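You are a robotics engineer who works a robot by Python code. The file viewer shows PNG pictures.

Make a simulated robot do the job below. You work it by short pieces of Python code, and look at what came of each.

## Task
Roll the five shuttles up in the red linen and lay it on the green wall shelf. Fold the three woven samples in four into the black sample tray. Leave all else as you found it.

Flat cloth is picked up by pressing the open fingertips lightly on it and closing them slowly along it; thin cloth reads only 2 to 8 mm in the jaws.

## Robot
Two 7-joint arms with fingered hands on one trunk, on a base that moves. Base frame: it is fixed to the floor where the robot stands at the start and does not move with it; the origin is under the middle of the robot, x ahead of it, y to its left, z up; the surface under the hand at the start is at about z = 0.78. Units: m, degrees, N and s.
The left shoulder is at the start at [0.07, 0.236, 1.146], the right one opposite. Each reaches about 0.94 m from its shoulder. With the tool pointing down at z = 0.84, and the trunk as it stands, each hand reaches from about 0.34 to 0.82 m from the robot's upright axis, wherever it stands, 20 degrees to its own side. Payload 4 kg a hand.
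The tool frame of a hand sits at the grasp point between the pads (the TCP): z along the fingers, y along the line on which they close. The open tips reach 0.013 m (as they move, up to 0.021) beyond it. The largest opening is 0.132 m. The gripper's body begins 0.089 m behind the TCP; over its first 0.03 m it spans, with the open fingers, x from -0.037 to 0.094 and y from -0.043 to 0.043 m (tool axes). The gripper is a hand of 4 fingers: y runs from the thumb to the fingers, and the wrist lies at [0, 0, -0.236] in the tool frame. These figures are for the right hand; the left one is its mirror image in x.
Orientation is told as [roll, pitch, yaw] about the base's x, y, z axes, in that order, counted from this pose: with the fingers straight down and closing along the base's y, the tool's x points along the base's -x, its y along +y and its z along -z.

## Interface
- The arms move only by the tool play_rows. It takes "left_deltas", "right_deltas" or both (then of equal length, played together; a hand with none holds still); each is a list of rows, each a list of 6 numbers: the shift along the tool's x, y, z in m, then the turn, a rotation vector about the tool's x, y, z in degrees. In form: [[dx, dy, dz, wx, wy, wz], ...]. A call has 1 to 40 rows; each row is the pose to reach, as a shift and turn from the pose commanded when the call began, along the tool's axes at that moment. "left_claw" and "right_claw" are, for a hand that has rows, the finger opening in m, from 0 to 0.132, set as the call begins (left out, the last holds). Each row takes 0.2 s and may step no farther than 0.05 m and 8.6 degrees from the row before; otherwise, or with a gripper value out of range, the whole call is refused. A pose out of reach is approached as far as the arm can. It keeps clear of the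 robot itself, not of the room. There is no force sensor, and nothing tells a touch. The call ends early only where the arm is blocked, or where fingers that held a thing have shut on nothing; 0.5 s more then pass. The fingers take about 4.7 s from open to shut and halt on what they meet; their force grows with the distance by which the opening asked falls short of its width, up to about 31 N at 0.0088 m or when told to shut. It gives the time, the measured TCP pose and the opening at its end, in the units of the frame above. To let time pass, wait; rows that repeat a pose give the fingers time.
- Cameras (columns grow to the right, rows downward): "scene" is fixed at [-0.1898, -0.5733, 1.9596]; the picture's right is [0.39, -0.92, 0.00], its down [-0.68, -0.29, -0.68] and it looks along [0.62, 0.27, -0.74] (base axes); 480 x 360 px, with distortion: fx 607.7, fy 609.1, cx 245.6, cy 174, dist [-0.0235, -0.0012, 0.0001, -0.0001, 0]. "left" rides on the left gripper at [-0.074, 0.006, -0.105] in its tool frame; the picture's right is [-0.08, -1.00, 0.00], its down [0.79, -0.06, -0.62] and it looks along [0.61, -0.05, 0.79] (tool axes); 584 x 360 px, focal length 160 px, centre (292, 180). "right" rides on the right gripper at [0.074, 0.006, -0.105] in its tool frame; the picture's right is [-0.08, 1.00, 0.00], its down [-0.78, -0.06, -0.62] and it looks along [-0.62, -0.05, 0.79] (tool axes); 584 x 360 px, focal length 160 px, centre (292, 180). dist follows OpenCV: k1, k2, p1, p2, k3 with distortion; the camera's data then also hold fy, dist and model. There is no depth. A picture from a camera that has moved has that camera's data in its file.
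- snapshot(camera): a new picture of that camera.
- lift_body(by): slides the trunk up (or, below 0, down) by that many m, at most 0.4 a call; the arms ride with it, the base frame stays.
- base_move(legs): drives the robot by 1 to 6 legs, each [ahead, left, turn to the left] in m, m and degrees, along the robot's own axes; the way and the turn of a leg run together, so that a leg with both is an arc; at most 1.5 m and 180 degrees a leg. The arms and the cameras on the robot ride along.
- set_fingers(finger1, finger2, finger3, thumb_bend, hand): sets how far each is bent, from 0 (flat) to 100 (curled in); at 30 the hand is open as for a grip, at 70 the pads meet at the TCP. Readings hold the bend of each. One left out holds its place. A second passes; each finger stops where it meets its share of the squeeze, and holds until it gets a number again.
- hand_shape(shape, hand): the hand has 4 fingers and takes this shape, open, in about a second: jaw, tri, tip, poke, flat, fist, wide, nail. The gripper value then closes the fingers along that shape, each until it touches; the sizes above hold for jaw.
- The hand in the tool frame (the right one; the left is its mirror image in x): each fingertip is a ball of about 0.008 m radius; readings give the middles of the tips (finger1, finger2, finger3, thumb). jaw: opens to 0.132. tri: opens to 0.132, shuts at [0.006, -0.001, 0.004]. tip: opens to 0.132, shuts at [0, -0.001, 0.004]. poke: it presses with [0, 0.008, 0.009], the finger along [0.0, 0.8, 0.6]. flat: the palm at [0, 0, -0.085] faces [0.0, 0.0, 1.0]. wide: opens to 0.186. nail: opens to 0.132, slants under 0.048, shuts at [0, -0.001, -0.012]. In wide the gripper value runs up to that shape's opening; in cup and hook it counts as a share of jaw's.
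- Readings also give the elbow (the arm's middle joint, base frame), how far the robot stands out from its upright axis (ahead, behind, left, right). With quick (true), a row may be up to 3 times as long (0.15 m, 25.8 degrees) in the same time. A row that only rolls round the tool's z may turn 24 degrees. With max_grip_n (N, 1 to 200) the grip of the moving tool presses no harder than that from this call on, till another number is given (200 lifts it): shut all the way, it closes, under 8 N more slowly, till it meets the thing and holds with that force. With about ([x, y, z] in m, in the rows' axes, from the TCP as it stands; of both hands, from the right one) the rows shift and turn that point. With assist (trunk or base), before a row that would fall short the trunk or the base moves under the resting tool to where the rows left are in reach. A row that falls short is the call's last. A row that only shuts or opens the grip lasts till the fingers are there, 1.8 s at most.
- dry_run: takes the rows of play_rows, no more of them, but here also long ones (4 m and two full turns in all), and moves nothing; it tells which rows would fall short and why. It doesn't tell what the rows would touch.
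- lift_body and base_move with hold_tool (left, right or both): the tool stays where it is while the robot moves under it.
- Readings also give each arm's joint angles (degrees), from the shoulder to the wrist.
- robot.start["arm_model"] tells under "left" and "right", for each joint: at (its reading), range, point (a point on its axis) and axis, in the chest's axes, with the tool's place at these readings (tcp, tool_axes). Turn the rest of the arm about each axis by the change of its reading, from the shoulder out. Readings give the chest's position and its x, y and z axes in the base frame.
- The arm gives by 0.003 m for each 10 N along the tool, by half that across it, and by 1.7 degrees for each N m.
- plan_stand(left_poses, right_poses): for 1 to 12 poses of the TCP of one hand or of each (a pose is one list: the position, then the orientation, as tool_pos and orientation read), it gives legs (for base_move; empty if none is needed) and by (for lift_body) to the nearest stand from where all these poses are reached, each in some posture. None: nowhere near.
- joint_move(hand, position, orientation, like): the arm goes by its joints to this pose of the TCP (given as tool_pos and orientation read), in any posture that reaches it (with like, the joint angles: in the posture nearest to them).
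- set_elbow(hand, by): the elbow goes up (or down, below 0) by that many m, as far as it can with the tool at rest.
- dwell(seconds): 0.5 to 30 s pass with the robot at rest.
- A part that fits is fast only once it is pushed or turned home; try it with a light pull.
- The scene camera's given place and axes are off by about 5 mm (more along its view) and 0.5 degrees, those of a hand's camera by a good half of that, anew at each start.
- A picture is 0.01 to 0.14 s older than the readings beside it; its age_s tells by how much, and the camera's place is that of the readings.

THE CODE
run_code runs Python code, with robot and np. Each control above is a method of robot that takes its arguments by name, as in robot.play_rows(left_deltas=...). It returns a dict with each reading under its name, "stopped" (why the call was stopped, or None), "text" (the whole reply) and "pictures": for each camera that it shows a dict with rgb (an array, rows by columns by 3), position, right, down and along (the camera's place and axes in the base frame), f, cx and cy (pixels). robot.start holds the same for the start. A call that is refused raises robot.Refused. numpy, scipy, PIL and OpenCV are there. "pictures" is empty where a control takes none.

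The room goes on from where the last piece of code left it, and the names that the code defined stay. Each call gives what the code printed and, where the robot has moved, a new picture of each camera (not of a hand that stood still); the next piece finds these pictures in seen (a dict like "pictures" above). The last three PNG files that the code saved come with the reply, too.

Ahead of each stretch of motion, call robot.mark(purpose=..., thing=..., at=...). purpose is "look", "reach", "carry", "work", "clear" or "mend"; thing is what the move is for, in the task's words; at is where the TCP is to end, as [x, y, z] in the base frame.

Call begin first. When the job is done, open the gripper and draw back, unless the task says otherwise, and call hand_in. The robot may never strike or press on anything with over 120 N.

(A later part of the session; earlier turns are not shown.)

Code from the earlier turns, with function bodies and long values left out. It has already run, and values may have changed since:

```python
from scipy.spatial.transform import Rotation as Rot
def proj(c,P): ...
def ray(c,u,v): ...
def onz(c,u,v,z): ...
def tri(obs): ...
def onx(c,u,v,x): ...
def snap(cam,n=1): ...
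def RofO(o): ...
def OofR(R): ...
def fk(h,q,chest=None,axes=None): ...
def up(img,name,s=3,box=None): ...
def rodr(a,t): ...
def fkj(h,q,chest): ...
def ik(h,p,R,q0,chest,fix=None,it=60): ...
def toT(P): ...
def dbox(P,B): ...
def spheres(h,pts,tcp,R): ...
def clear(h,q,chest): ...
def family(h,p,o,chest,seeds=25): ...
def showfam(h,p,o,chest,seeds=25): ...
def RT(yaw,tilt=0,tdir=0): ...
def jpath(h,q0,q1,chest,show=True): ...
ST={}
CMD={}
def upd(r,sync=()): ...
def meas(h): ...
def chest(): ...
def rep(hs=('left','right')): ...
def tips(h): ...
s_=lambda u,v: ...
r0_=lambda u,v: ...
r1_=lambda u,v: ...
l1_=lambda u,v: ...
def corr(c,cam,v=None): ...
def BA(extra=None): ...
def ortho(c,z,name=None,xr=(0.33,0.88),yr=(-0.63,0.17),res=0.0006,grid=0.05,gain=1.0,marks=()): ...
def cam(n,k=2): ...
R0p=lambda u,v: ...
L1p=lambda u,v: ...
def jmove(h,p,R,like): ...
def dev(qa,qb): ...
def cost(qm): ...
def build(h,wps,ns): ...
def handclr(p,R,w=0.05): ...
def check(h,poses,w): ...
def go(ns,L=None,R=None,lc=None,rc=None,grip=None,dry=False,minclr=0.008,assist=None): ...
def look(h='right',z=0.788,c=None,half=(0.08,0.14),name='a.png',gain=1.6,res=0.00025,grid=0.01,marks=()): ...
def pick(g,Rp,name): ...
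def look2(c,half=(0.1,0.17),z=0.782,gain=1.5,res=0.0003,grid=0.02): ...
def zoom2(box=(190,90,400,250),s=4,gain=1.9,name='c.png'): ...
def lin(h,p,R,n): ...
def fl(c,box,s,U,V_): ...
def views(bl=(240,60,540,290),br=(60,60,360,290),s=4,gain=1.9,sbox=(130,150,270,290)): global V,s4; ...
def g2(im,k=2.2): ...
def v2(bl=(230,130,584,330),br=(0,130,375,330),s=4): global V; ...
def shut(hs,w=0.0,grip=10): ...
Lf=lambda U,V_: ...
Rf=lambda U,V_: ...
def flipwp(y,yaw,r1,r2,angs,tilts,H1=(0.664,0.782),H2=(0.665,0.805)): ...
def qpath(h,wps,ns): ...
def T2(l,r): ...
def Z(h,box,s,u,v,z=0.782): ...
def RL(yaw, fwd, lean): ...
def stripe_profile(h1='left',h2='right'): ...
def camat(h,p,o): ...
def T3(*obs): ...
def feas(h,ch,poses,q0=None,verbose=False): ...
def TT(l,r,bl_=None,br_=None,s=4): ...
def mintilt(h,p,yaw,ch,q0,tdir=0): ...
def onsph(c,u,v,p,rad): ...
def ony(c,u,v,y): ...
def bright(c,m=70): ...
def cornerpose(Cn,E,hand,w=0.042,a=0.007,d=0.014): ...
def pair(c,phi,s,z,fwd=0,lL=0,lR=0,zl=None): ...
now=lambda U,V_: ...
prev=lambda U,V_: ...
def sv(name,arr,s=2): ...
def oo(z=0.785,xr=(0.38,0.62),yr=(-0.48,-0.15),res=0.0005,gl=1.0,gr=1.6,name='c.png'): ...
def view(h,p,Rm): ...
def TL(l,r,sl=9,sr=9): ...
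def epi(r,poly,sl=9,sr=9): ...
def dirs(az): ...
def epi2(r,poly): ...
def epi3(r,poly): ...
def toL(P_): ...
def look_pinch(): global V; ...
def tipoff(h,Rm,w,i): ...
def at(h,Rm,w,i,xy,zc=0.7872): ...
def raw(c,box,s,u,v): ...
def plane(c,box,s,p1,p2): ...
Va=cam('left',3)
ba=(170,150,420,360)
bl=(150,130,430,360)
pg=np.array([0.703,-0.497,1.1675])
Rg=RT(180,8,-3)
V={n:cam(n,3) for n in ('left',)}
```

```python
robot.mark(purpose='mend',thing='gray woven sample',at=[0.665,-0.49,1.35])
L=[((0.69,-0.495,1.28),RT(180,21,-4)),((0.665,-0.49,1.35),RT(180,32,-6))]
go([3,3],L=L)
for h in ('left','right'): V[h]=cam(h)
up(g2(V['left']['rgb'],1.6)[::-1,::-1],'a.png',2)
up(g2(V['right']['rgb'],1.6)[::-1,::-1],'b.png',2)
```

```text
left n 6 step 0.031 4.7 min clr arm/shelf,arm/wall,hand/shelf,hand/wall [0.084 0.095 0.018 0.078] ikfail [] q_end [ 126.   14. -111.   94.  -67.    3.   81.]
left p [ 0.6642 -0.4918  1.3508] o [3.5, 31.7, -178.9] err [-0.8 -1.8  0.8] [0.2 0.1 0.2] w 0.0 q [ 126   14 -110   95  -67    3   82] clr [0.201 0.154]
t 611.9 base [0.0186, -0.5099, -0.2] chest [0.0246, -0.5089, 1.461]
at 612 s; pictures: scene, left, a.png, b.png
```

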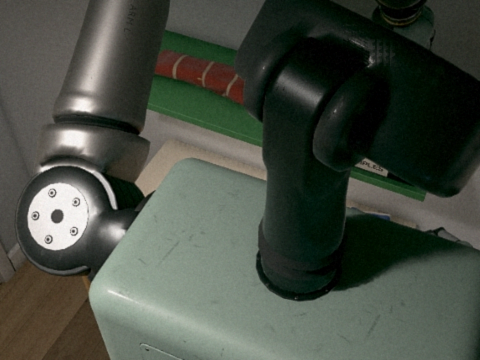

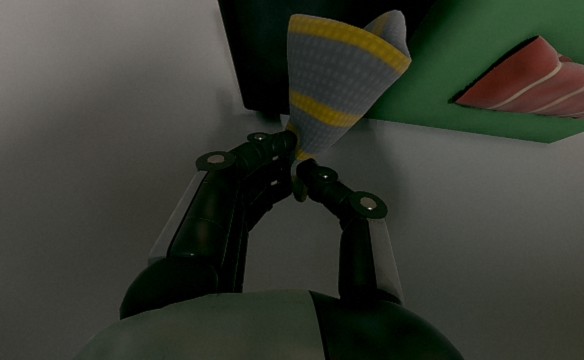

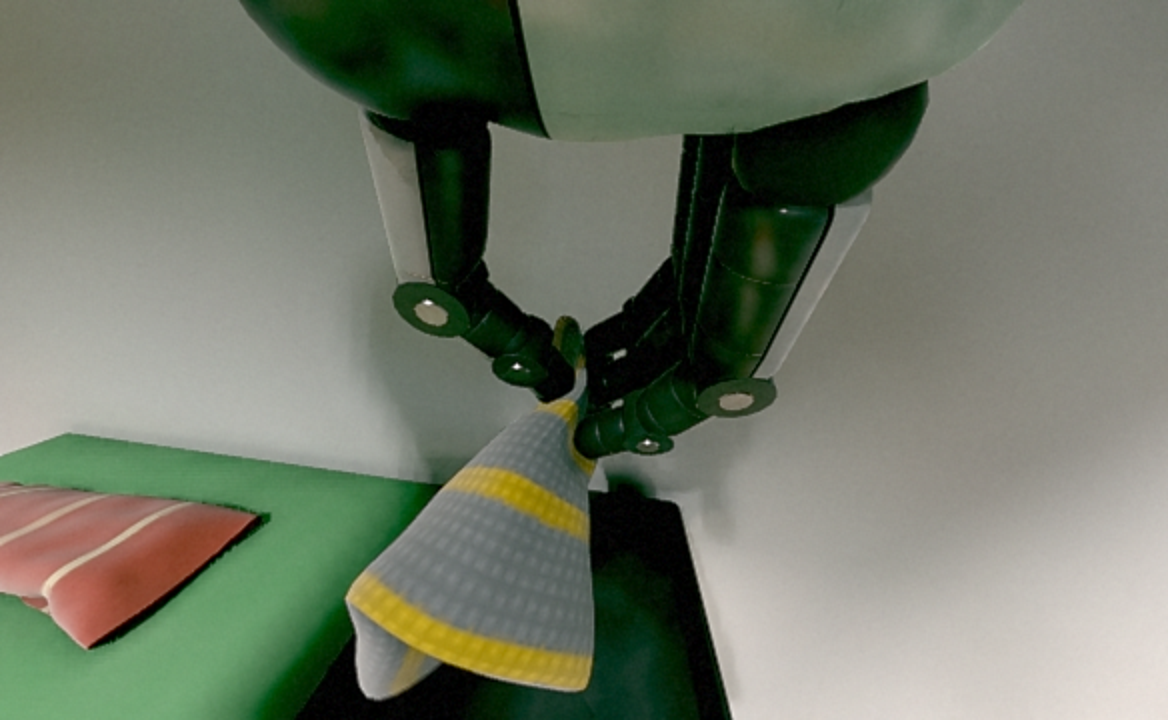

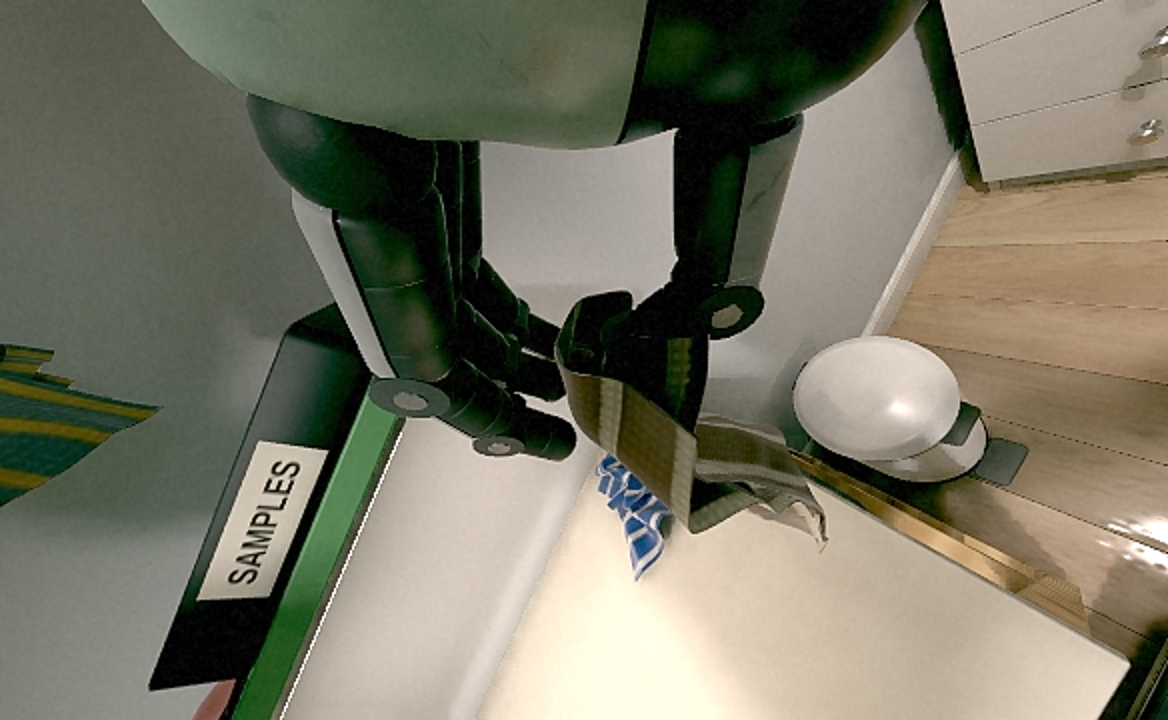

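```python
print(V['right']['position'],V['right']['along'],V['right']['right'])
for P in [(0.5,-0.36,1.0),(0.5,-0.4,0.9),(0.48,-0.42,0.85),(0.48,-0.42,0.79),(0.52,-0.42,1.15),(0.48,-0.3,0.79)]:
    u,v=proj(V['right'],P); print(P,(584-u).round(),(360-v).round())
B=(0,0,584,360)
for (a,b) in [((372,697),(160,408)),((585,690),(160,408)),((348,597),(160,408)),((372,697),(50,352)),((585,690),(0,505))]:
    print(T3(fl(V['left'],B,2,*a),fl(V['right'],B,2,*b)))
L=[((0.60,-0.465,1.335),RT(178,40,-8)),((0.52,-0.42,1.26),RT(170,42,-12)),((0.495,-0.38,1.14),RT(155,34,-15)),((0.485,-0.385,1.02),RT(130,20,-15)),((0.48,-0.41,0.94),RT(105,10,-10))]
print(go([2,3,3,4,4],L=L,dry=True))
```

```text
[ 0.3807002  -0.62962945  1.1408147 ] [ 0.85501471  0.02323349 -0.51808305] [0.46732322 0.3986213  0.78911981]
(0.5, -0.36, 1.0) 246.0 415.0
(0.5, -0.4, 0.9) 321.0 361.0
(0.48, -0.42, 0.85) 358.0 357.0
(0.48, -0.42, 0.79) 378.0 348.0
(0.52, -0.42, 1.15) 83.0 391.0
(0.48, -0.3, 0.79) 350.0 410.0
(array([ 0.6296, -0.4645,  1.2374]), array([0.0421, 0.0421]))
(array([ 0.6294, -0.507 ,  1.2233]), array([0.0033, 0.0033]))
(array([ 0.6531, -0.4477,  1.2504]), array([0.048, 0.048]))
(array([ 0.6154, -0.485 ,  1.2754]), array([0.0467, 0.0467]))
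(array([ 0.6056, -0.487 ,  1.2499]), array([0.0176, 0.0176]))
  left n 16 step 0.047 8.9 min clr arm/shelf,arm/wall,hand/shelf,hand/wall [0.078 0.18  0.042 0.136] ikfail [] q_end [  91.   17. -134.  106.  -44.  -19.    9.]
False
at 612 s; pictures: scene
```

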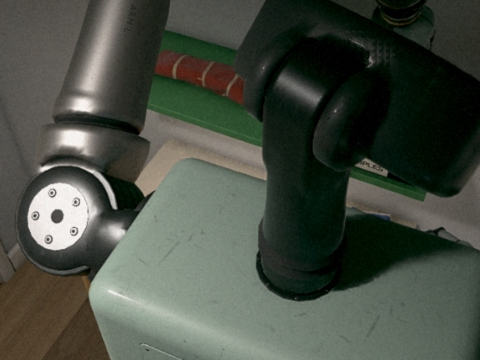

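```python
L=[((0.60,-0.44,1.355),RT(180,39,-6)),((0.55,-0.34,1.345),RT(178,42,-7)),((0.54,-0.275,1.335),RT(172,42,-12)),None,None]
R=[((0.49,-0.615,1.12),RT(-48,52,42)),((0.493,-0.595,1.22),RT(-62,53,28)),((0.50,-0.555,1.34),RT(-78,55,12)),((0.53,-0.515,1.43),RT(-88,56,2)),((0.635,-0.487,1.425),RT(-90,52,0))]
print(go([3,3,4,4,5],L=L,R=R,dry=True))
ch=chest(); 
q=np.array(ST['right_joint angles'],float)
for p,Rm in R: q,ok=ik('right',np.array(p),Rm,q,ch,it=200); print(ok,q.round())
for p in [(0.635,-0.487,1.425),(0.64,-0.487,1.36),(0.685,-0.487,1.30),(0.735,-0.487,1.25),(0.715,-0.487,1.205),(0.66,-0.487,1.165)]:
    print(p,mintilt('right',p,-90,ch,q))
```

```text
left n 19 step 0.043 3.1 min clr arm/shelf,arm/wall,hand/shelf,hand/wall [0.196 0.165 0.134 0.123] ikfail [] q_end [ 136.   65. -115.  139.  -67.  -11.   66.]
  right n 19 step 0.037 5.2 min clr arm/shelf,arm/wall,hand/shelf,hand/wall [0.099 0.177 0.043 0.15 ] ikfail [4, 5, 6, 7, 8, 9, 10, 11, 12, 13, 14, 15, 16, 17, 18] q_end [121.  12. -92.  98. -83. -18. 171.]
DRY: right hand would fall short: row 6, 7, 8, 9, 10, 11, 12, 13, 14, 15, 16, 17, 18, 19 (row 6: joint 4 at its end (1 is at the shoulder); short by 0.032 m and 4.0 degrees; the last pose is in reach with the trunk moved by -0.25 m; with assist the robot looks for a place from which the rows are in reach)
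left fingertips at the last pose, as now bent (base frame): [[0.525, -0.279, 1.317], [0.542, -0.283, 1.332], [0.559, -0.283, 1.348], [0.544, -0.263, 1.333]]
right fingertips at the last pose, as now bent (base frame): [[0.645, -0.464, 1.433], [0.643, -0.487, 1.435], [0.645, -0.51, 1.433], [0.631, -0.487, 1.422]]
False
True [  9.  57. -33. 135. -36. -35.  68.]
False [ 37.  42. -37. 143. -83. -53. 124.]
False [101.  41. -81. 143. -83. -35. 171.]
False [122.  28. -86. 122. -83. -16. 171.]
False [120.  13. -92.  99. -83. -19. 171.]
(0.635, -0.487, 1.425) (5, 90)
(0.64, -0.487, 1.36) (0, 90)
(0.685, -0.487, 1.3) (5, 90)
(0.735, -0.487, 1.25) (10, 90)
(0.715, -0.487, 1.205) (5, 90)
(0.66, -0.487, 1.165) (0, 90)
at 612 s; pictures: scene
```

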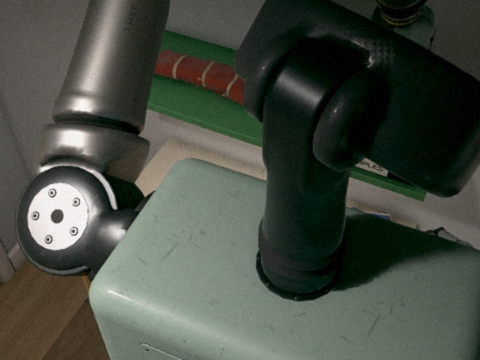

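```python
for j in robot.start['arm_model']['right']['joints'] if 'joints' in robot.start['arm_model']['right'] else [robot.start['arm_model']['right']]: print(j)
pts,tcp,Rr,_=fkj('right',ST['right_joint angles'],chest()); print(np.round(pts,3))
```

```text
{'at': [-12.84, 124.94, 4.49, 101.78, -71.45, 30.3, 22.36], 'range': [[-66.0, 170.0], [-23.0, 147.0], [-147.0, 147.0], [2.0, 144.0], [-84.0, 84.0], [-115.0, 115.0], [-172.0, 172.0]], 'point': [[0.0664, -0.1602, 0.0008], [0.0664, -0.2334, 0.0009], [0.0795, -0.3187, 0.0593], [0.141, -0.5164, 0.1907], [0.4146, -0.4822, 0.1321], [0.4305, -0.5196, 0.0649], [0.431, -0.5202, 0.0099]], 'axis': [[0.0, -1.0, 0.0018], [-0.9757, 0.0004, 0.2191], [0.1255, -0.8187, 0.5604], [0.1028, 0.5725, 0.8134], [0.3243, -0.7924, 0.5167], [0.9242, 0.3819, 0.0056], [0.0105, -0.0109, -0.9999]], 'slides': [False, False, False, False, False, False, False], 'tcp': [0.4329, -0.5221, -0.1715], 'tool_axes': [[-0.9999, -0.0016, -0.0105], [-0.0015, 0.9999, -0.0109], [0.0105, -0.0109, -0.9999]]}
[[ 0.091 -0.669  1.462]
 [ 0.091 -0.742  1.462]
 [ 0.097 -0.829  1.405]
 [ 0.138 -1.022  1.259]
 [ 0.339 -0.824  1.25 ]
 [ 0.363 -0.755  1.222]
 [ 0.392 -0.723  1.188]]
at 612 s; pictures: none, as the robot has not moved
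```

```python
def dr(h,poses):
    p0,Rs=CMD[h]
    rows=[list((np.array(p)-p0)@Rs)+list(np.degrees(Rot.from_matrix(Rs.T@Rm).as_rotvec())) for p,Rm in poses]
    return robot.dry_run(**{h+'_deltas':np.round(rows,5).tolist()})['text'][:600]
def RL(yaw,fwd,lat):  # lean: fwd toward +x, lat toward +y
    return RT(yaw,np.hypot(fwd,lat),np.degrees(np.arctan2(lat,fwd)))
A=[((0.50,-0.60,1.12),RT(-36,46,52)),((0.51,-0.56,1.22),RT(-24,36,60)),((0.52,-0.53,1.33),RT(-12,28,66)),((0.545,-0.53,1.425),RT(-4,24,70)),((0.62,-0.54,1.43),RL(0,6,20)),((0.675,-0.55,1.41),RL(0,6,18)),((0.675,-0.55,1.36),RL(0,5,16)),((0.675,-0.505,1.30),RL(0,5,16)),((0.675,-0.455,1.25),RL(0,5,16)),((0.675,-0.47,1.205),RL(0,5,14)),((0.675,-0.52,1.165),RL(0,5,10))]
print(dr('right',A)); print(*feas('right',chest(),A),sep='\n')
Bq=[((0.50,-0.58,1.12),RT(-50,44,40)),((0.51,-0.53,1.22),RT(-64,34,26)),((0.52,-0.50,1.33),RT(-78,28,12)),((0.545,-0.49,1.425),RT(-88,26,2)),((0.62,-0.487,1.425),RT(-90,24,0)),((0.63,-0.487,1.36),RT(-90,22,0)),((0.675,-0.487,1.30),RT(-90,22,0)),((0.725,-0.487,1.25),RT(-90,22,0)),((0.71,-0.487,1.205),RT(-90,18,0)),((0.66,-0.487,1.165),RT(-90,10,0))]
print(dr('right',Bq)); print(*feas('right',chest(),Bq),sep='\n')
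```

```text
right hand would fall short: row 4, 5, 6, 9, 10, 11 (row 4: the arm would meet the other arm; short by 0.011 m and 1.0 degrees; the last pose is in reach with the trunk moved by -0.15 m; with assist the robot looks for a place from which the rows are in reach)
right fingertips at the last pose, as now bent (base frame): [[0.653, -0.509, 1.162], [0.675, -0.509, 1.167], [0.698, -0.509, 1.166], [0.675, -0.527, 1.165]]
ok 0.080 q4 129 q6 -27
ok 0.099 q4 125 q6 -15
ok 0.192 q4 114 q6 7
ok 0.281 q4 98 q6 24
ok 0.284 q4 74 q6 32
ok 0.265 q4 56 q6 36
ok 0.216 q4 60 q6 32
ok 0.156 q4 62 q6 26
ok 0.106 q4 58 q6 23
ok 0.062 q4 60 q6 20
ok 0.023 q4 63 q6 16
right hand would fall short: row 3, 4, 5, 6, 7, 8, 9, 10 (row 3: joint 5, 7 at its end (1 is at the shoulder); short by 0.067 m and 9.0 degrees; no clear posture reaches the last pose from here; it does with the base 0.071 m ahead and 0.071 to the left; it does with the tool turned by [30.0, 0.0, 5.0] degrees about the base axes; with assist the robot looks for a place from which the rows are in reach)
right fingertips at the last pose, as now bent (base frame): [[0.672, -0.465, 1.164], [0.672, -0.488, 1.167], [0.672, -0.511, 1.164], [0.654, -0.488, 1.165]]
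ok 0.080 q4 131 q6 -45
ok 0.114 q4 129 q6 -27
NO 0.198 q4 113 q6 0
NO 0.289 q4 95 q6 18
ok 0.277 q4 80 q6 16
ok 0.213 q4 82 q6 12
ok 0.153 q4 74 q6 9
ok 0.103 q4 61 q6 9
ok 0.061 q4 60 q6 10
ok 0.024 q4 65 q6 12
at 612 s; pictures: scene
```

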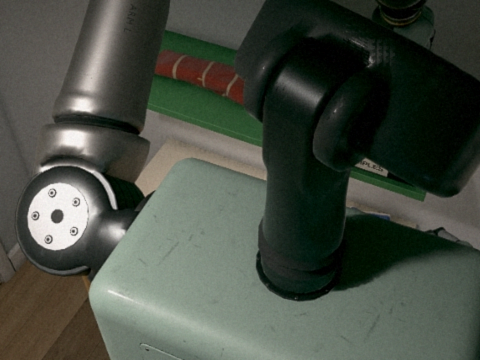

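```python
L=[((0.60,-0.44,1.355),RT(180,39,-6)),((0.55,-0.34,1.345),RT(178,42,-7)),((0.54,-0.275,1.335),RT(172,42,-12)),None,None,None]
R=[((0.495,-0.615,1.11),RT(-38,47,51)),((0.505,-0.58,1.20),RT(-27,38,58)),((0.515,-0.545,1.32),RT(-13,29,66)),((0.54,-0.535,1.425),RT(-4,24,70)),((0.62,-0.542,1.435),RL(0,6,20)),((0.672,-0.55,1.41),RL(0,5,18))]
ns=[3,3,4,4,3,4]
if go(ns,L=L,R=R,dry=True):
    robot.mark(purpose='carry',thing='brown woven sample',at=[0.672,-0.55,1.41])
    go(ns,L=L,R=R)
    for h in ('left','right'): V[h]=cam(h)
    up(g2(V['left']['rgb'],2.0)[::-1,::-1],'a.png',2)
    up(g2(V['right']['rgb'],2.0)[::-1,::-1],'b.png',2)
```

```text
left n 21 step 0.043 3.1 min clr arm/shelf,arm/wall,hand/shelf,hand/wall [0.196 0.165 0.134 0.123] ikfail [] q_end [ 136.   65. -115.  139.  -67.  -11.   66.]
  right n 21 step 0.036 5.0 min clr arm/shelf,arm/wall,hand/shelf,hand/wall [0.086 0.1   0.027 0.101] ikfail [] q_end [ 121.   11. -105.   56.  -83.   39.   49.]
  left n 21 step 0.043 3.1 min clr arm/shelf,arm/wall,hand/shelf,hand/wall [0.196 0.165 0.134 0.123] ikfail [] q_end [ 136.   65. -115.  139.  -67.  -11.   66.]
  right n 21 step 0.036 5.0 min clr arm/shelf,arm/wall,hand/shelf,hand/wall [0.086 0.1   0.027 0.101] ikfail [] q_end [ 121.   11. -105.   56.  -83.   39.   49.]
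left p [ 0.5396 -0.277   1.3363] o [3.4, 41.8, 173.2] err [-0.4 -2.   1.3] [ 0.2  0.1 -0. ] w 0.0 q [ 137   64 -116  140  -67  -12   67] clr [0.226 0.299]
right p [ 0.6712 -0.5499  1.4118] o [18.0, -5.3, -1.3] err [-0.8  0.1  1.8] [-0.1 -0.4 -0.5] w 0.0138 q [ 127   12 -115   64  -70   46   59] clr [0.272 0.105]
t 617.6 base [0.0187, -0.5099, -0.2] chest [0.0256, -0.5066, 1.4606]
at 618 s; pictures: scene, right, left, a.png, b.png
```

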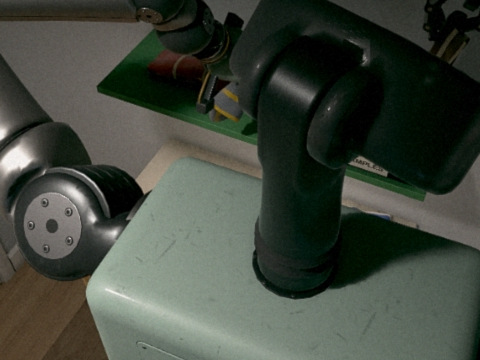

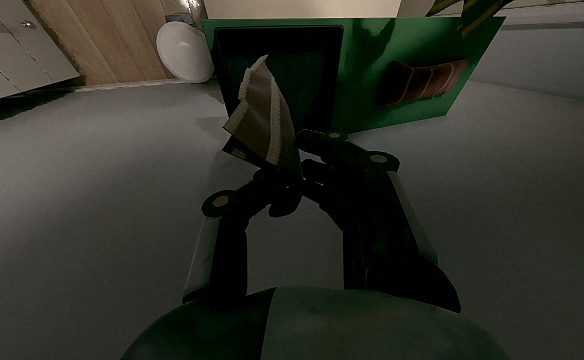

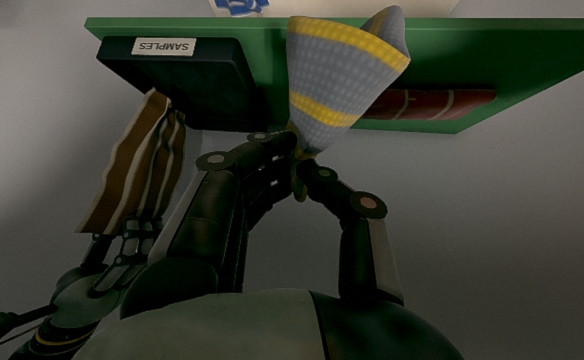

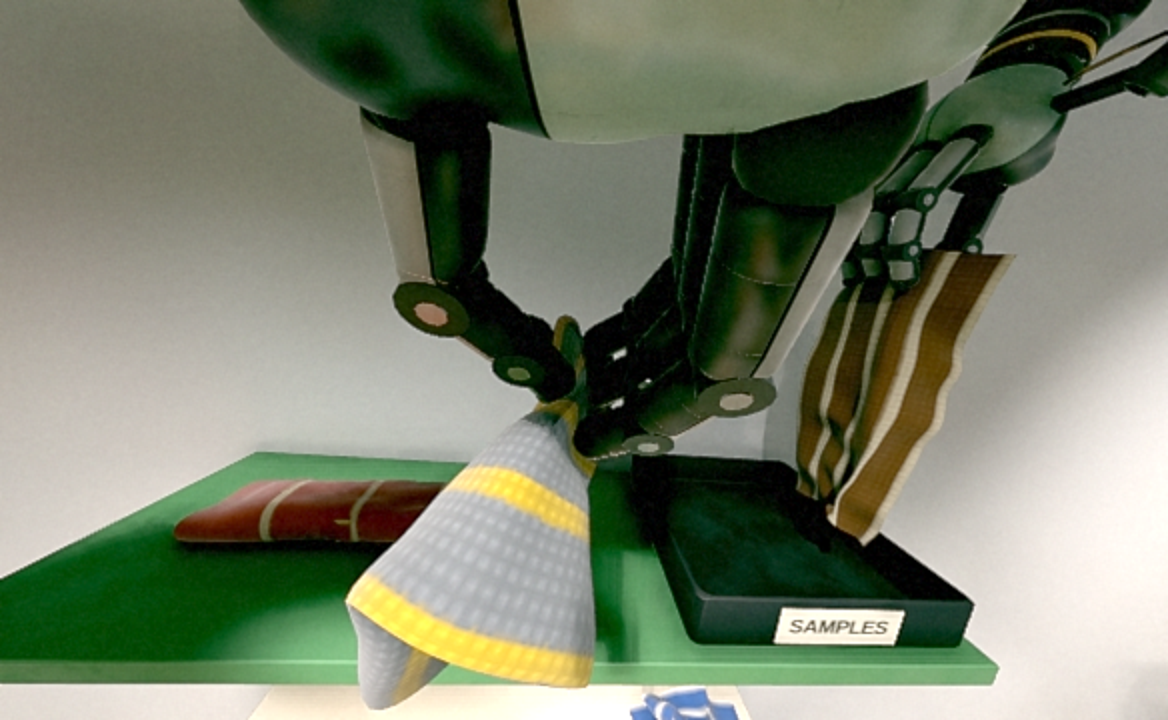

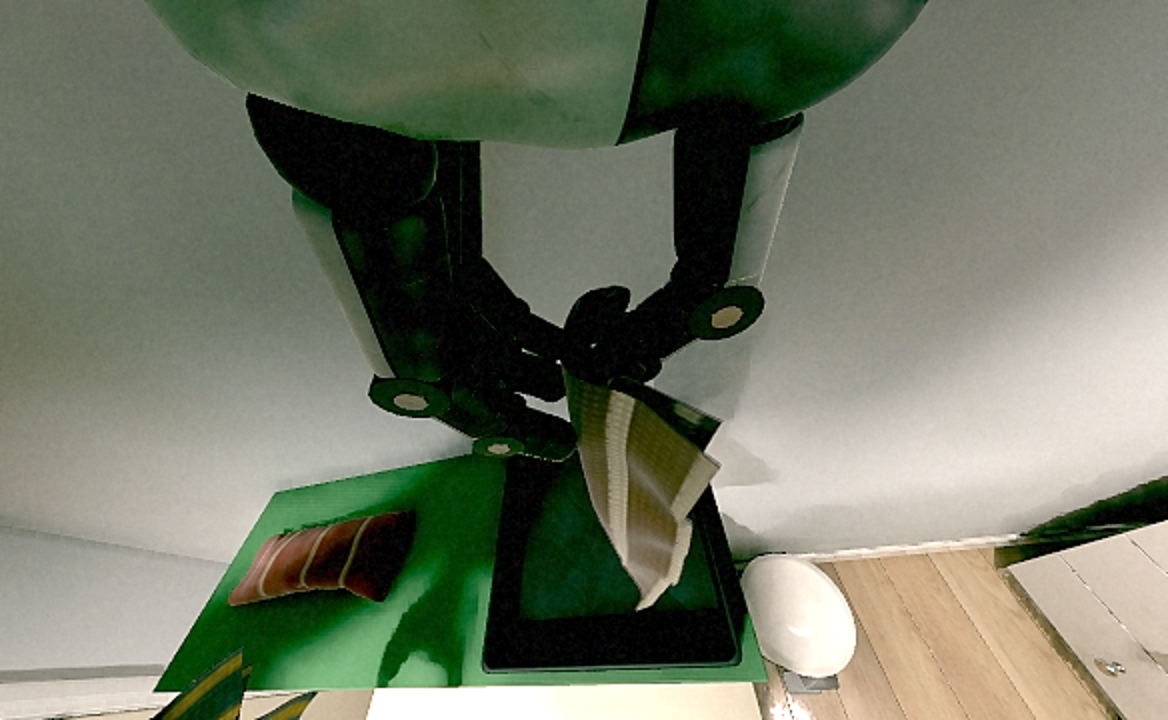

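```python
for h in ('left','right'): V[h]=cam(h,4)
BL=(380,110,530,300); BR=(260,130,400,330)
up(g2(V['left']['rgb'],3.0)[::-1,::-1],'a.png',5,BL)
up(g2(V['right']['rgb'],3.0)[::-1,::-1],'b.png',5,BR)
```

```text
at 619 s; pictures: a.png, b.png
```

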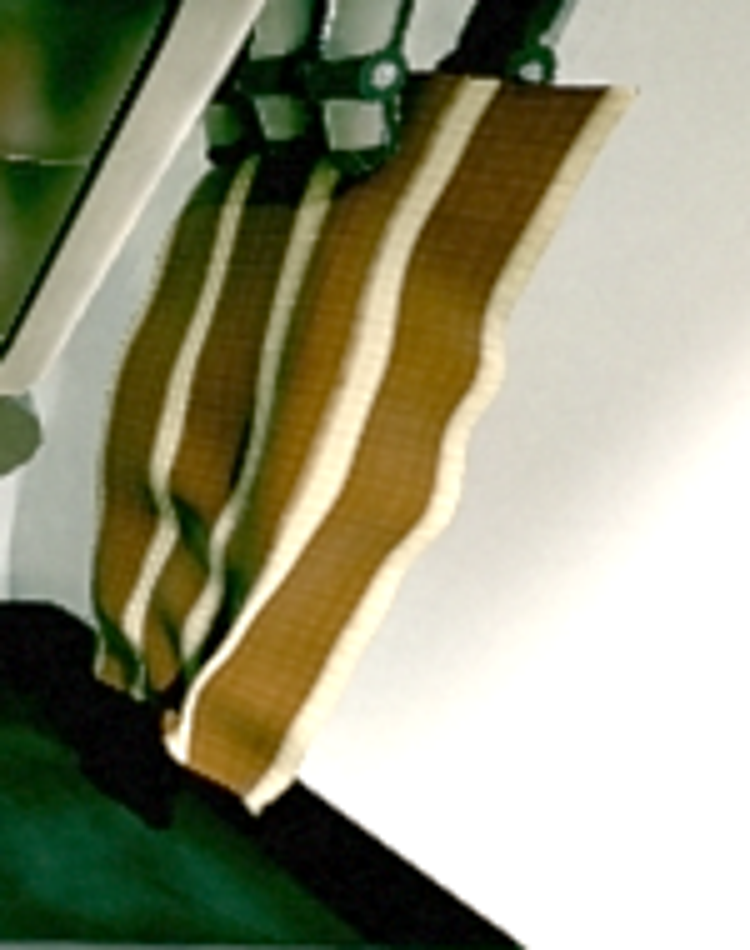

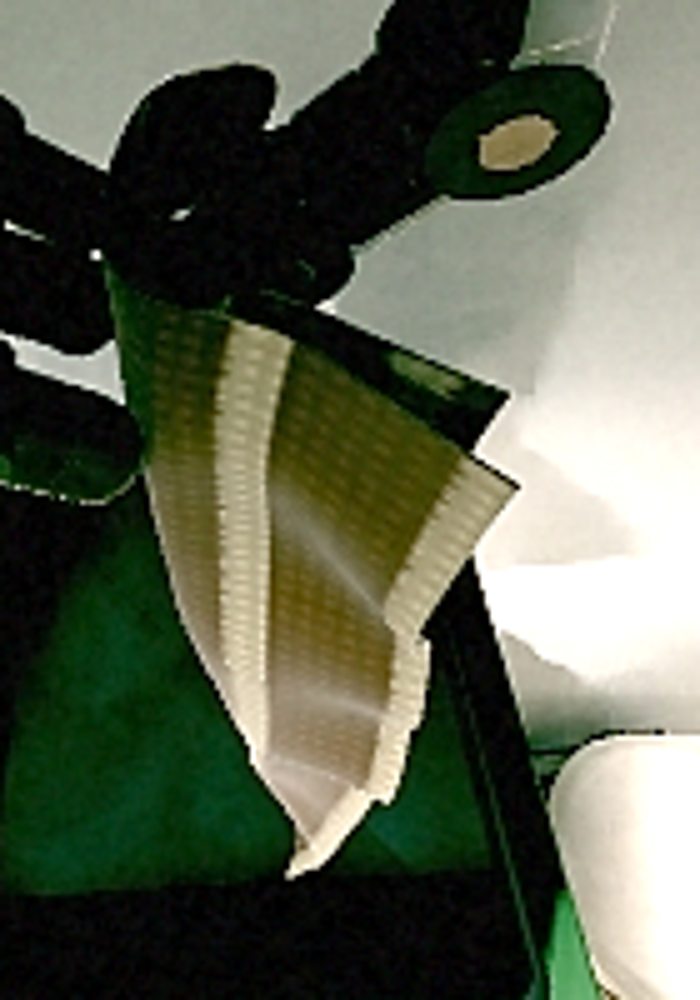

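```python
l=lambda u,v: fl(V['left'],BL,5,u,v); r=lambda u,v: fl(V['right'],BR,5,u,v)
print('near bottom',T3(l(255,812),r(288,878)))
print('near top',T3(l(636,90),r(520,487)))
for y in (-0.52,-0.54,-0.56):
    print(y,'far bottom',ony(*l(98,680),y).round(3),'mid',ony(*l(175,755),y).round(3),'farside',ony(*l(130,345),y).round(3),ony(*l(185,205),y).round(3))
print('tray', [onz(*fl(V['right'],B,2,u,v),1.183).round(3) for u,v in [(483,668),(740,665)]],[onz(*fl(V['left'],B,2,u,v),1.183).round(3) for u,v in [(697,597),(972,600),(632,457),(790,462)]])
```

```text
near bottom (array([ 0.6138, -0.5171,  1.1985]), array([0.0006, 0.0006]))
near top (array([ 0.6241, -0.5888,  1.4263]), array([0.0017, 0.0017]))
-0.52 far bottom [ 0.684 -0.52   1.199] mid [ 0.646 -0.52   1.194] farside [ 0.704 -0.52   1.332] [ 0.694 -0.52   1.387]
-0.54 far bottom [ 0.704 -0.54   1.187] mid [ 0.664 -0.54   1.181] farside [ 0.726 -0.54   1.33 ] [ 0.715 -0.54   1.389]
-0.56 far bottom [ 0.724 -0.56   1.174] mid [ 0.681 -0.56   1.168] farside [ 0.748 -0.56   1.327] [ 0.737 -0.56   1.39 ]
tray [array([ 0.589, -0.38 ,  1.183]), array([ 0.579, -0.582,  1.183])] [array([ 0.586, -0.369,  1.183]), array([ 0.581, -0.573,  1.183]), array([ 0.775, -0.374,  1.183]), array([ 0.779, -0.59 ,  1.183])]
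at 619 s; pictures: none, as the robot has not moved
```

```python
R=[((0.684,-0.570,1.385),RL(0,5,18)),((0.685,-0.570,1.358),RL(0,5,18)),((0.685,-0.535,1.31),RL(0,5,18)),((0.685,-0.48,1.26),RL(0,5,18)),((0.685,-0.462,1.235),RL(0,5,17)),((0.685,-0.478,1.205),RL(0,5,13))]
ns=[3,2,3,4,2,3]
if go(ns,R=R,dry=True,minclr=-1):
    robot.mark(purpose='work',thing='brown woven sample',at=[0.685,-0.478,1.205])
    go(ns,R=R,minclr=-1)
    for h in ('left','right'): V[h]=cam(h,4)
    BL=(330,170,520,330); BR=(170,130,420,330)
    up(g2(V['left']['rgb'],3.0)[::-1,::-1],'a.png',5,BL)
    up(g2(V['right']['rgb'],3.0)[::-1,::-1],'b.png',4,BR)
```

```text
right n 17 step 0.022 1.8 min clr arm/shelf,arm/wall,hand/shelf,hand/wall [0.062 0.086 0.    0.088] ikfail [] q_end [ 108.    3. -117.   62.  -59.   29.   66.]
  right n 17 step 0.022 1.8 min clr arm/shelf,arm/wall,hand/shelf,hand/wall [0.062 0.086 0.    0.088] ikfail [] q_end [ 108.    3. -117.   62.  -59.   29.   66.]
right p [ 0.6848 -0.4785  1.2067] o [12.8, -5.2, -0.5] err [-0.2 -0.5  1.7] [-0.2 -0.2  0. ] w 0.0138 q [ 108    3 -116   62  -60   28   66] clr [0.069 0.093]
t 622.9 base [0.0187, -0.5099, -0.2] chest [0.0256, -0.5052, 1.46]
at 623 s; pictures: scene, right, a.png, b.png
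```

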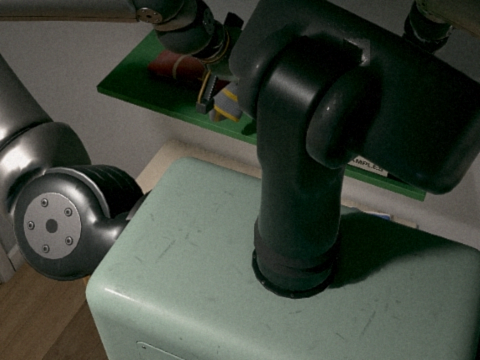

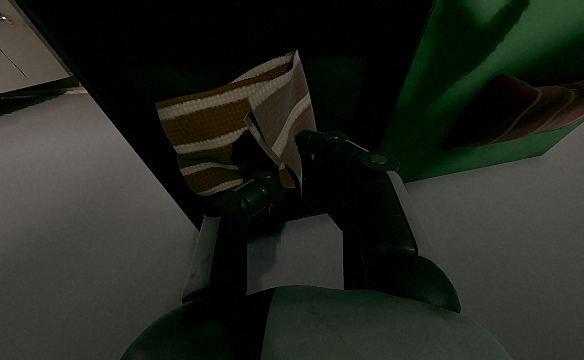

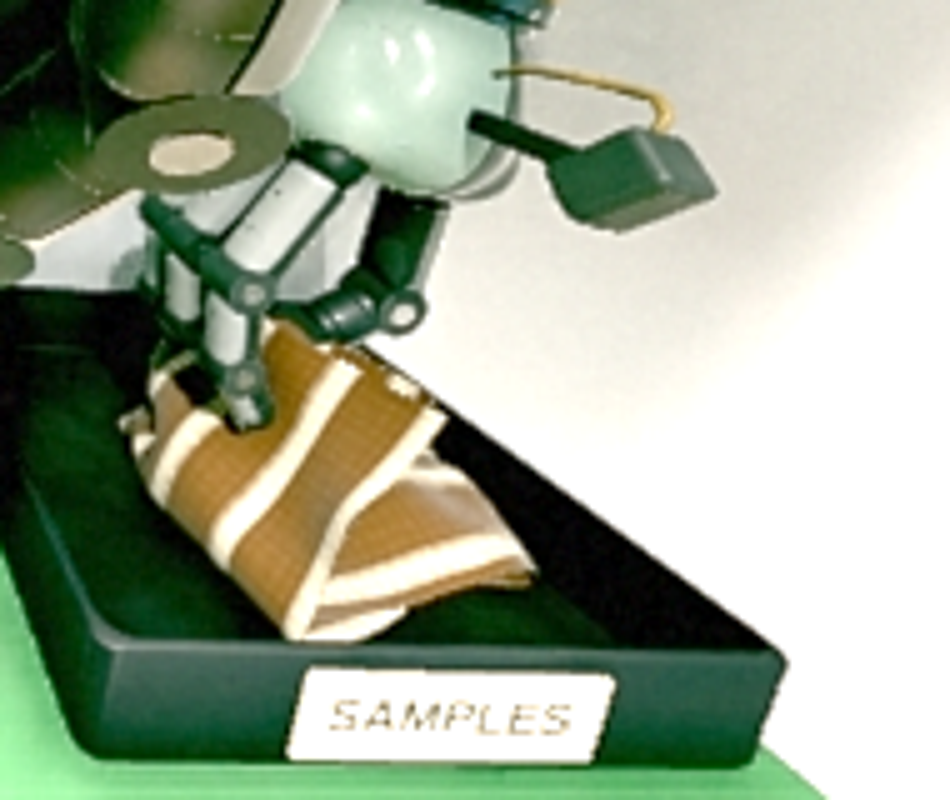

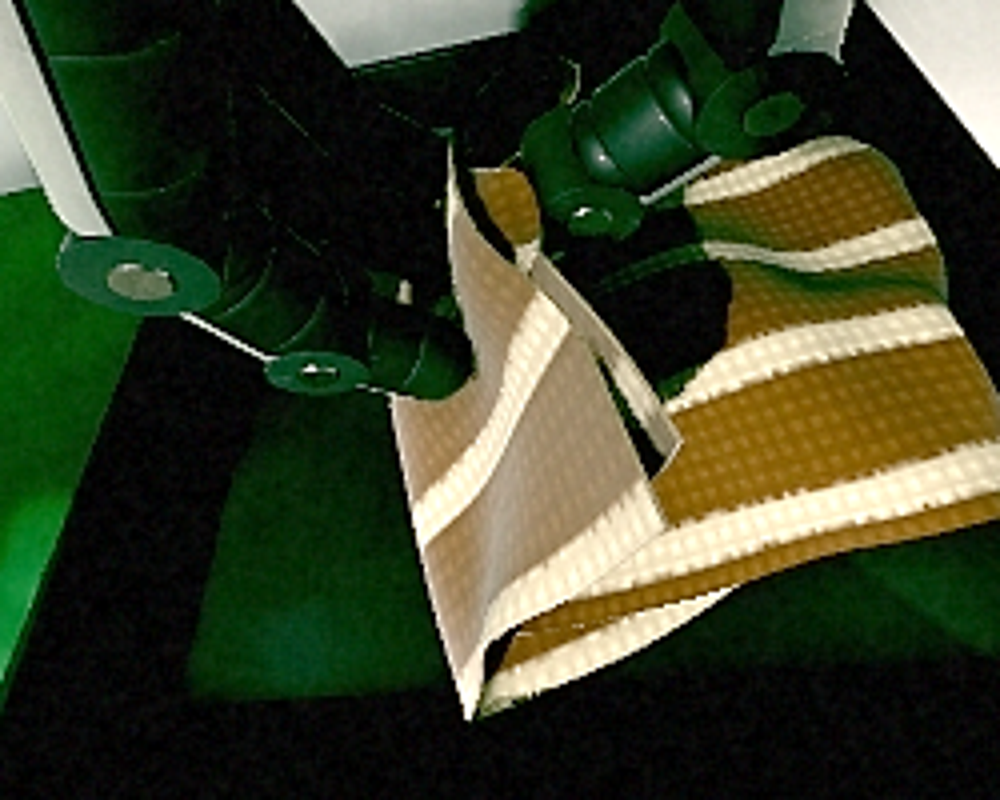

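```python
BR=(170,130,450,330)
up(g2(V['right']['rgb'],3.0)[::-1,::-1],'b.png',4,BR)
l=lambda u,v: fl(V['left'],BL,5,u,v); r=lambda u,v: fl(V['right'],BR,4,u,v)
print('fold near',T3(l(290,637),r(470,718)))
print('held near corner',T3(l(447,418),r(668,525)))
oo(1.15,(0.56,0.80),(-0.62,-0.36),0.0004,3.0,3.0)
```

```text
fold near (array([ 0.6155, -0.4566,  1.1497]), array([0.002, 0.002]))
held near corner (array([ 0.624 , -0.4999,  1.2236]), array([0.0009, 0.0009]))
at 623 s; pictures: b.png, c.png
```

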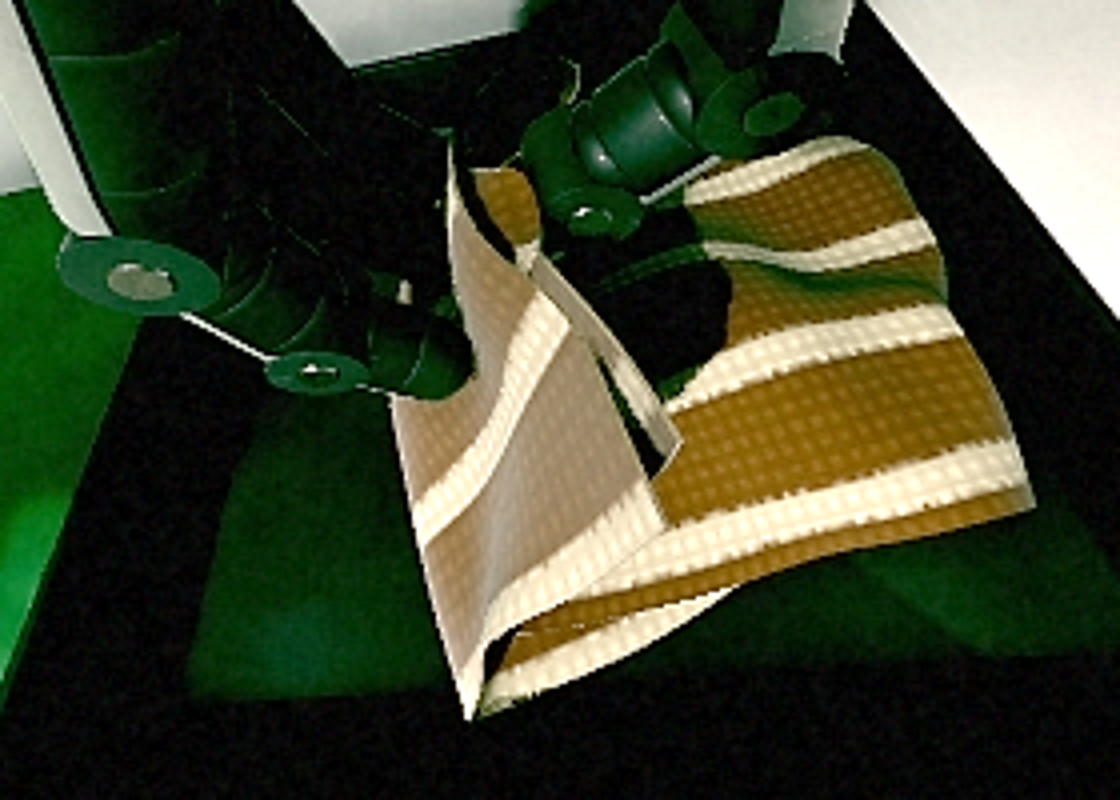

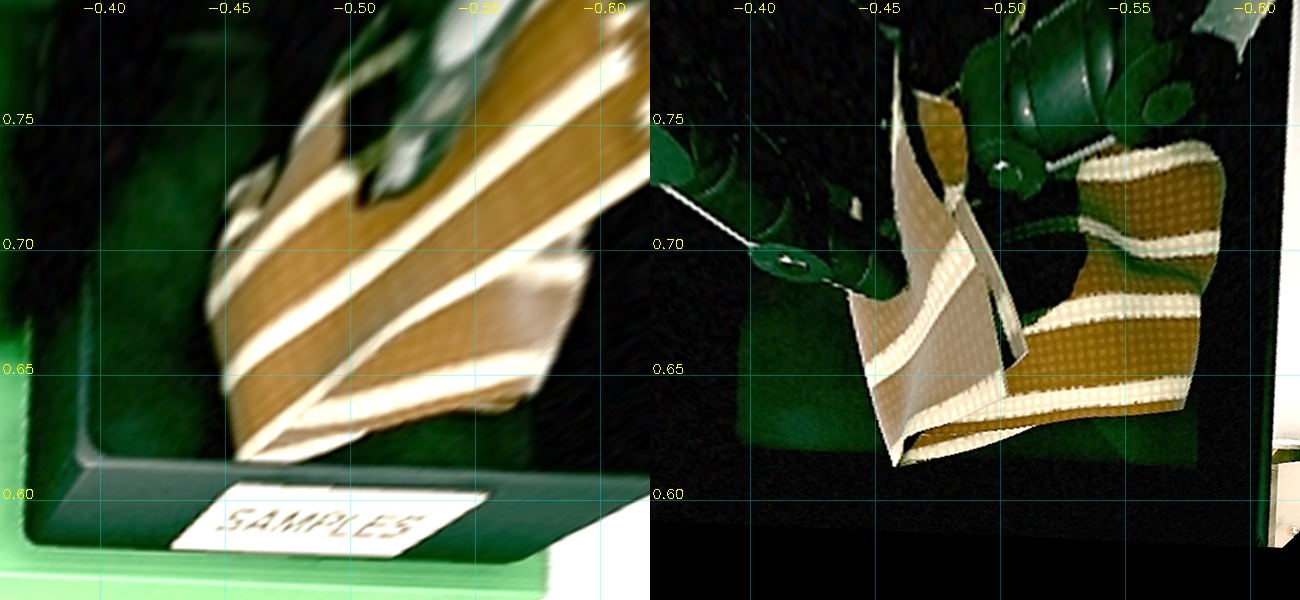

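```python
for h in ('left','right'): V[h]=cam(h,6)
up(g2(V['left']['rgb'],2.0)[::-1,::-1],'a.png',14,(385,245,445,302))
up(g2(V['right']['rgb'],2.2)[::-1,::-1],'b.png',8,(330,150,445,290))
```

```text
at 623 s; pictures: a.png, b.png
```

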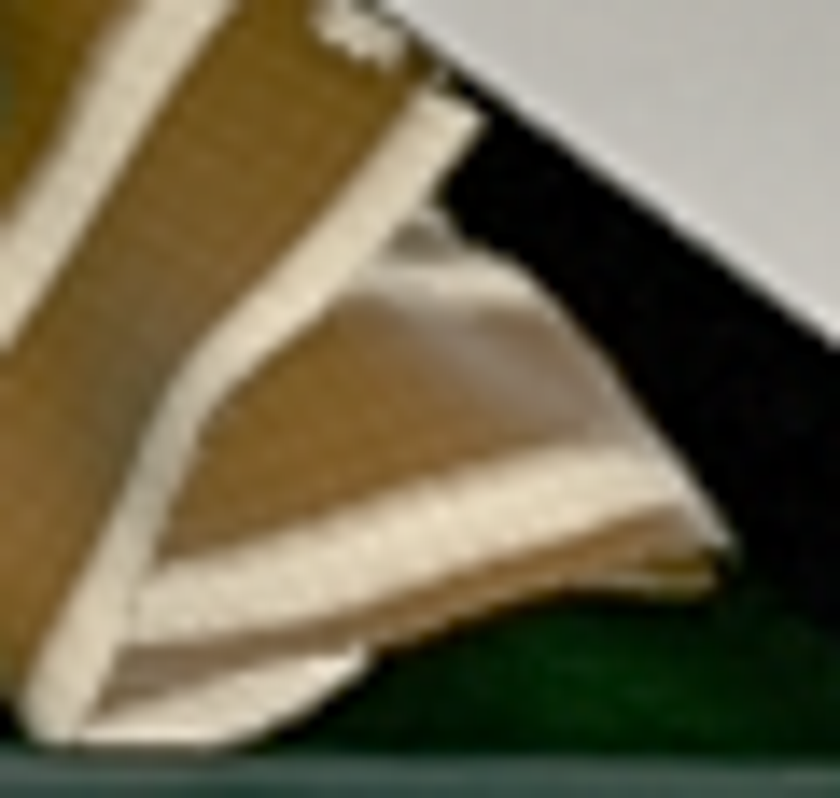

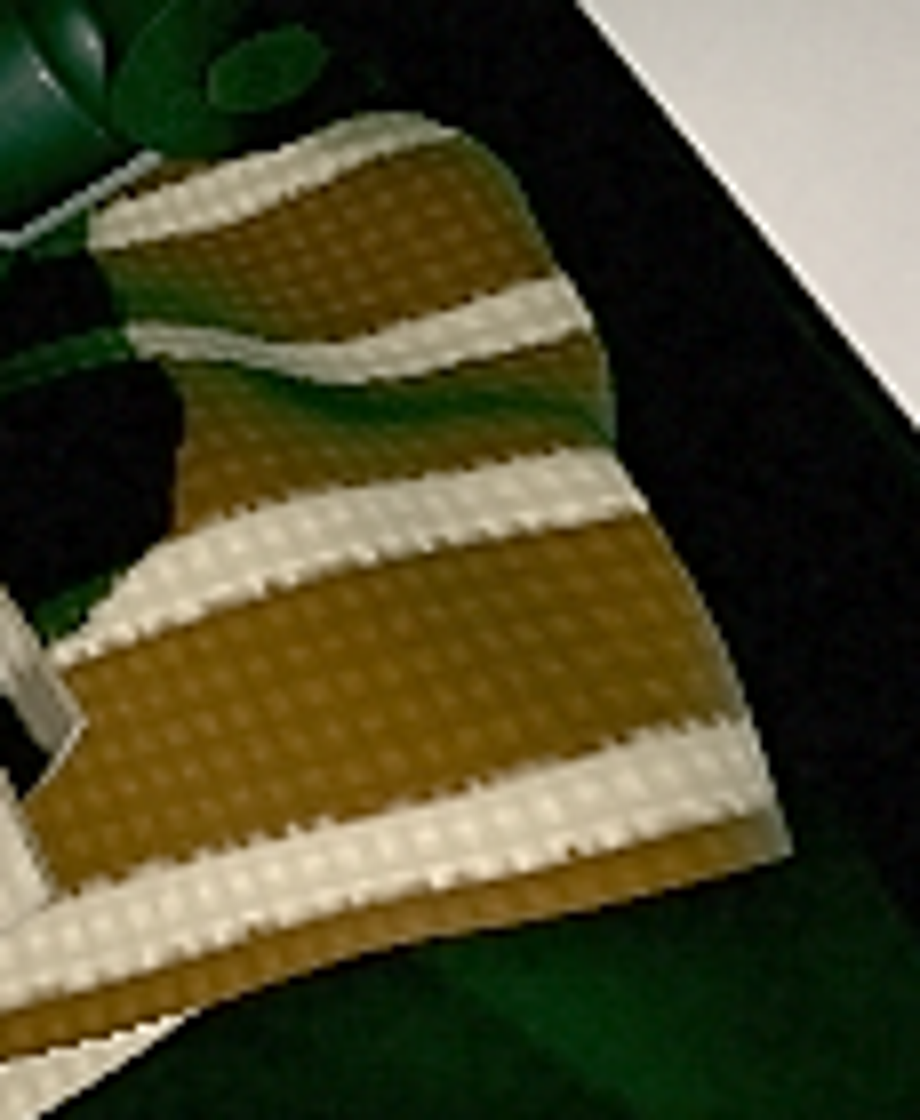

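```python
R=[((0.687,-0.468,1.25),RL(0,5,15)),((0.69,-0.478,1.31),RL(0,5,14)),((0.69,-0.478,1.348),RL(0,5,12))]
ns=[2,3,3]
robot.mark(purpose='mend',thing='brown woven sample',at=[0.69,-0.478,1.348])
go(ns,R=R,minclr=-1)
def look2(BL=(330,130,520,330),BR=(170,130,450,340),gl=2.5,gr=2.5,sl=5,sr=4,k=4):
    for h in ('left','right'): V[h]=cam(h,k)
    up(g2(V['left']['rgb'],gl)[::-1,::-1],'a.png',sl,BL)
    up(g2(V['right']['rgb'],gr)[::-1,::-1],'b.png',sr,BR)
    global l,r
    cl,cr=V['left'],V['right']
    l=lambda u,v: fl(cl,BL,sl,u,v); r=lambda u,v: fl(cr,BR,sr,u,v)
look2()
```

```text
right n 8 step 0.028 1.0 min clr arm/shelf,arm/wall,hand/shelf,hand/wall [0.079 0.085 0.014 0.086] ikfail [] q_end [ 121.   -5. -121.   49.  -70.   48.   59.]
right p [ 0.6897 -0.4784  1.3499] o [11.7, -4.9, -0.6] err [-0.3 -0.4  1.9] [-0.3  0.1 -0.1] w 0.0138 q [ 121   -4 -121   50  -70   47   59] clr [0.212 0.089]
t 625.6 base [0.0187, -0.5099, -0.2] chest [0.0255, -0.5053, 1.4599]
at 626 s; pictures: scene, right, a.png, b.png
```

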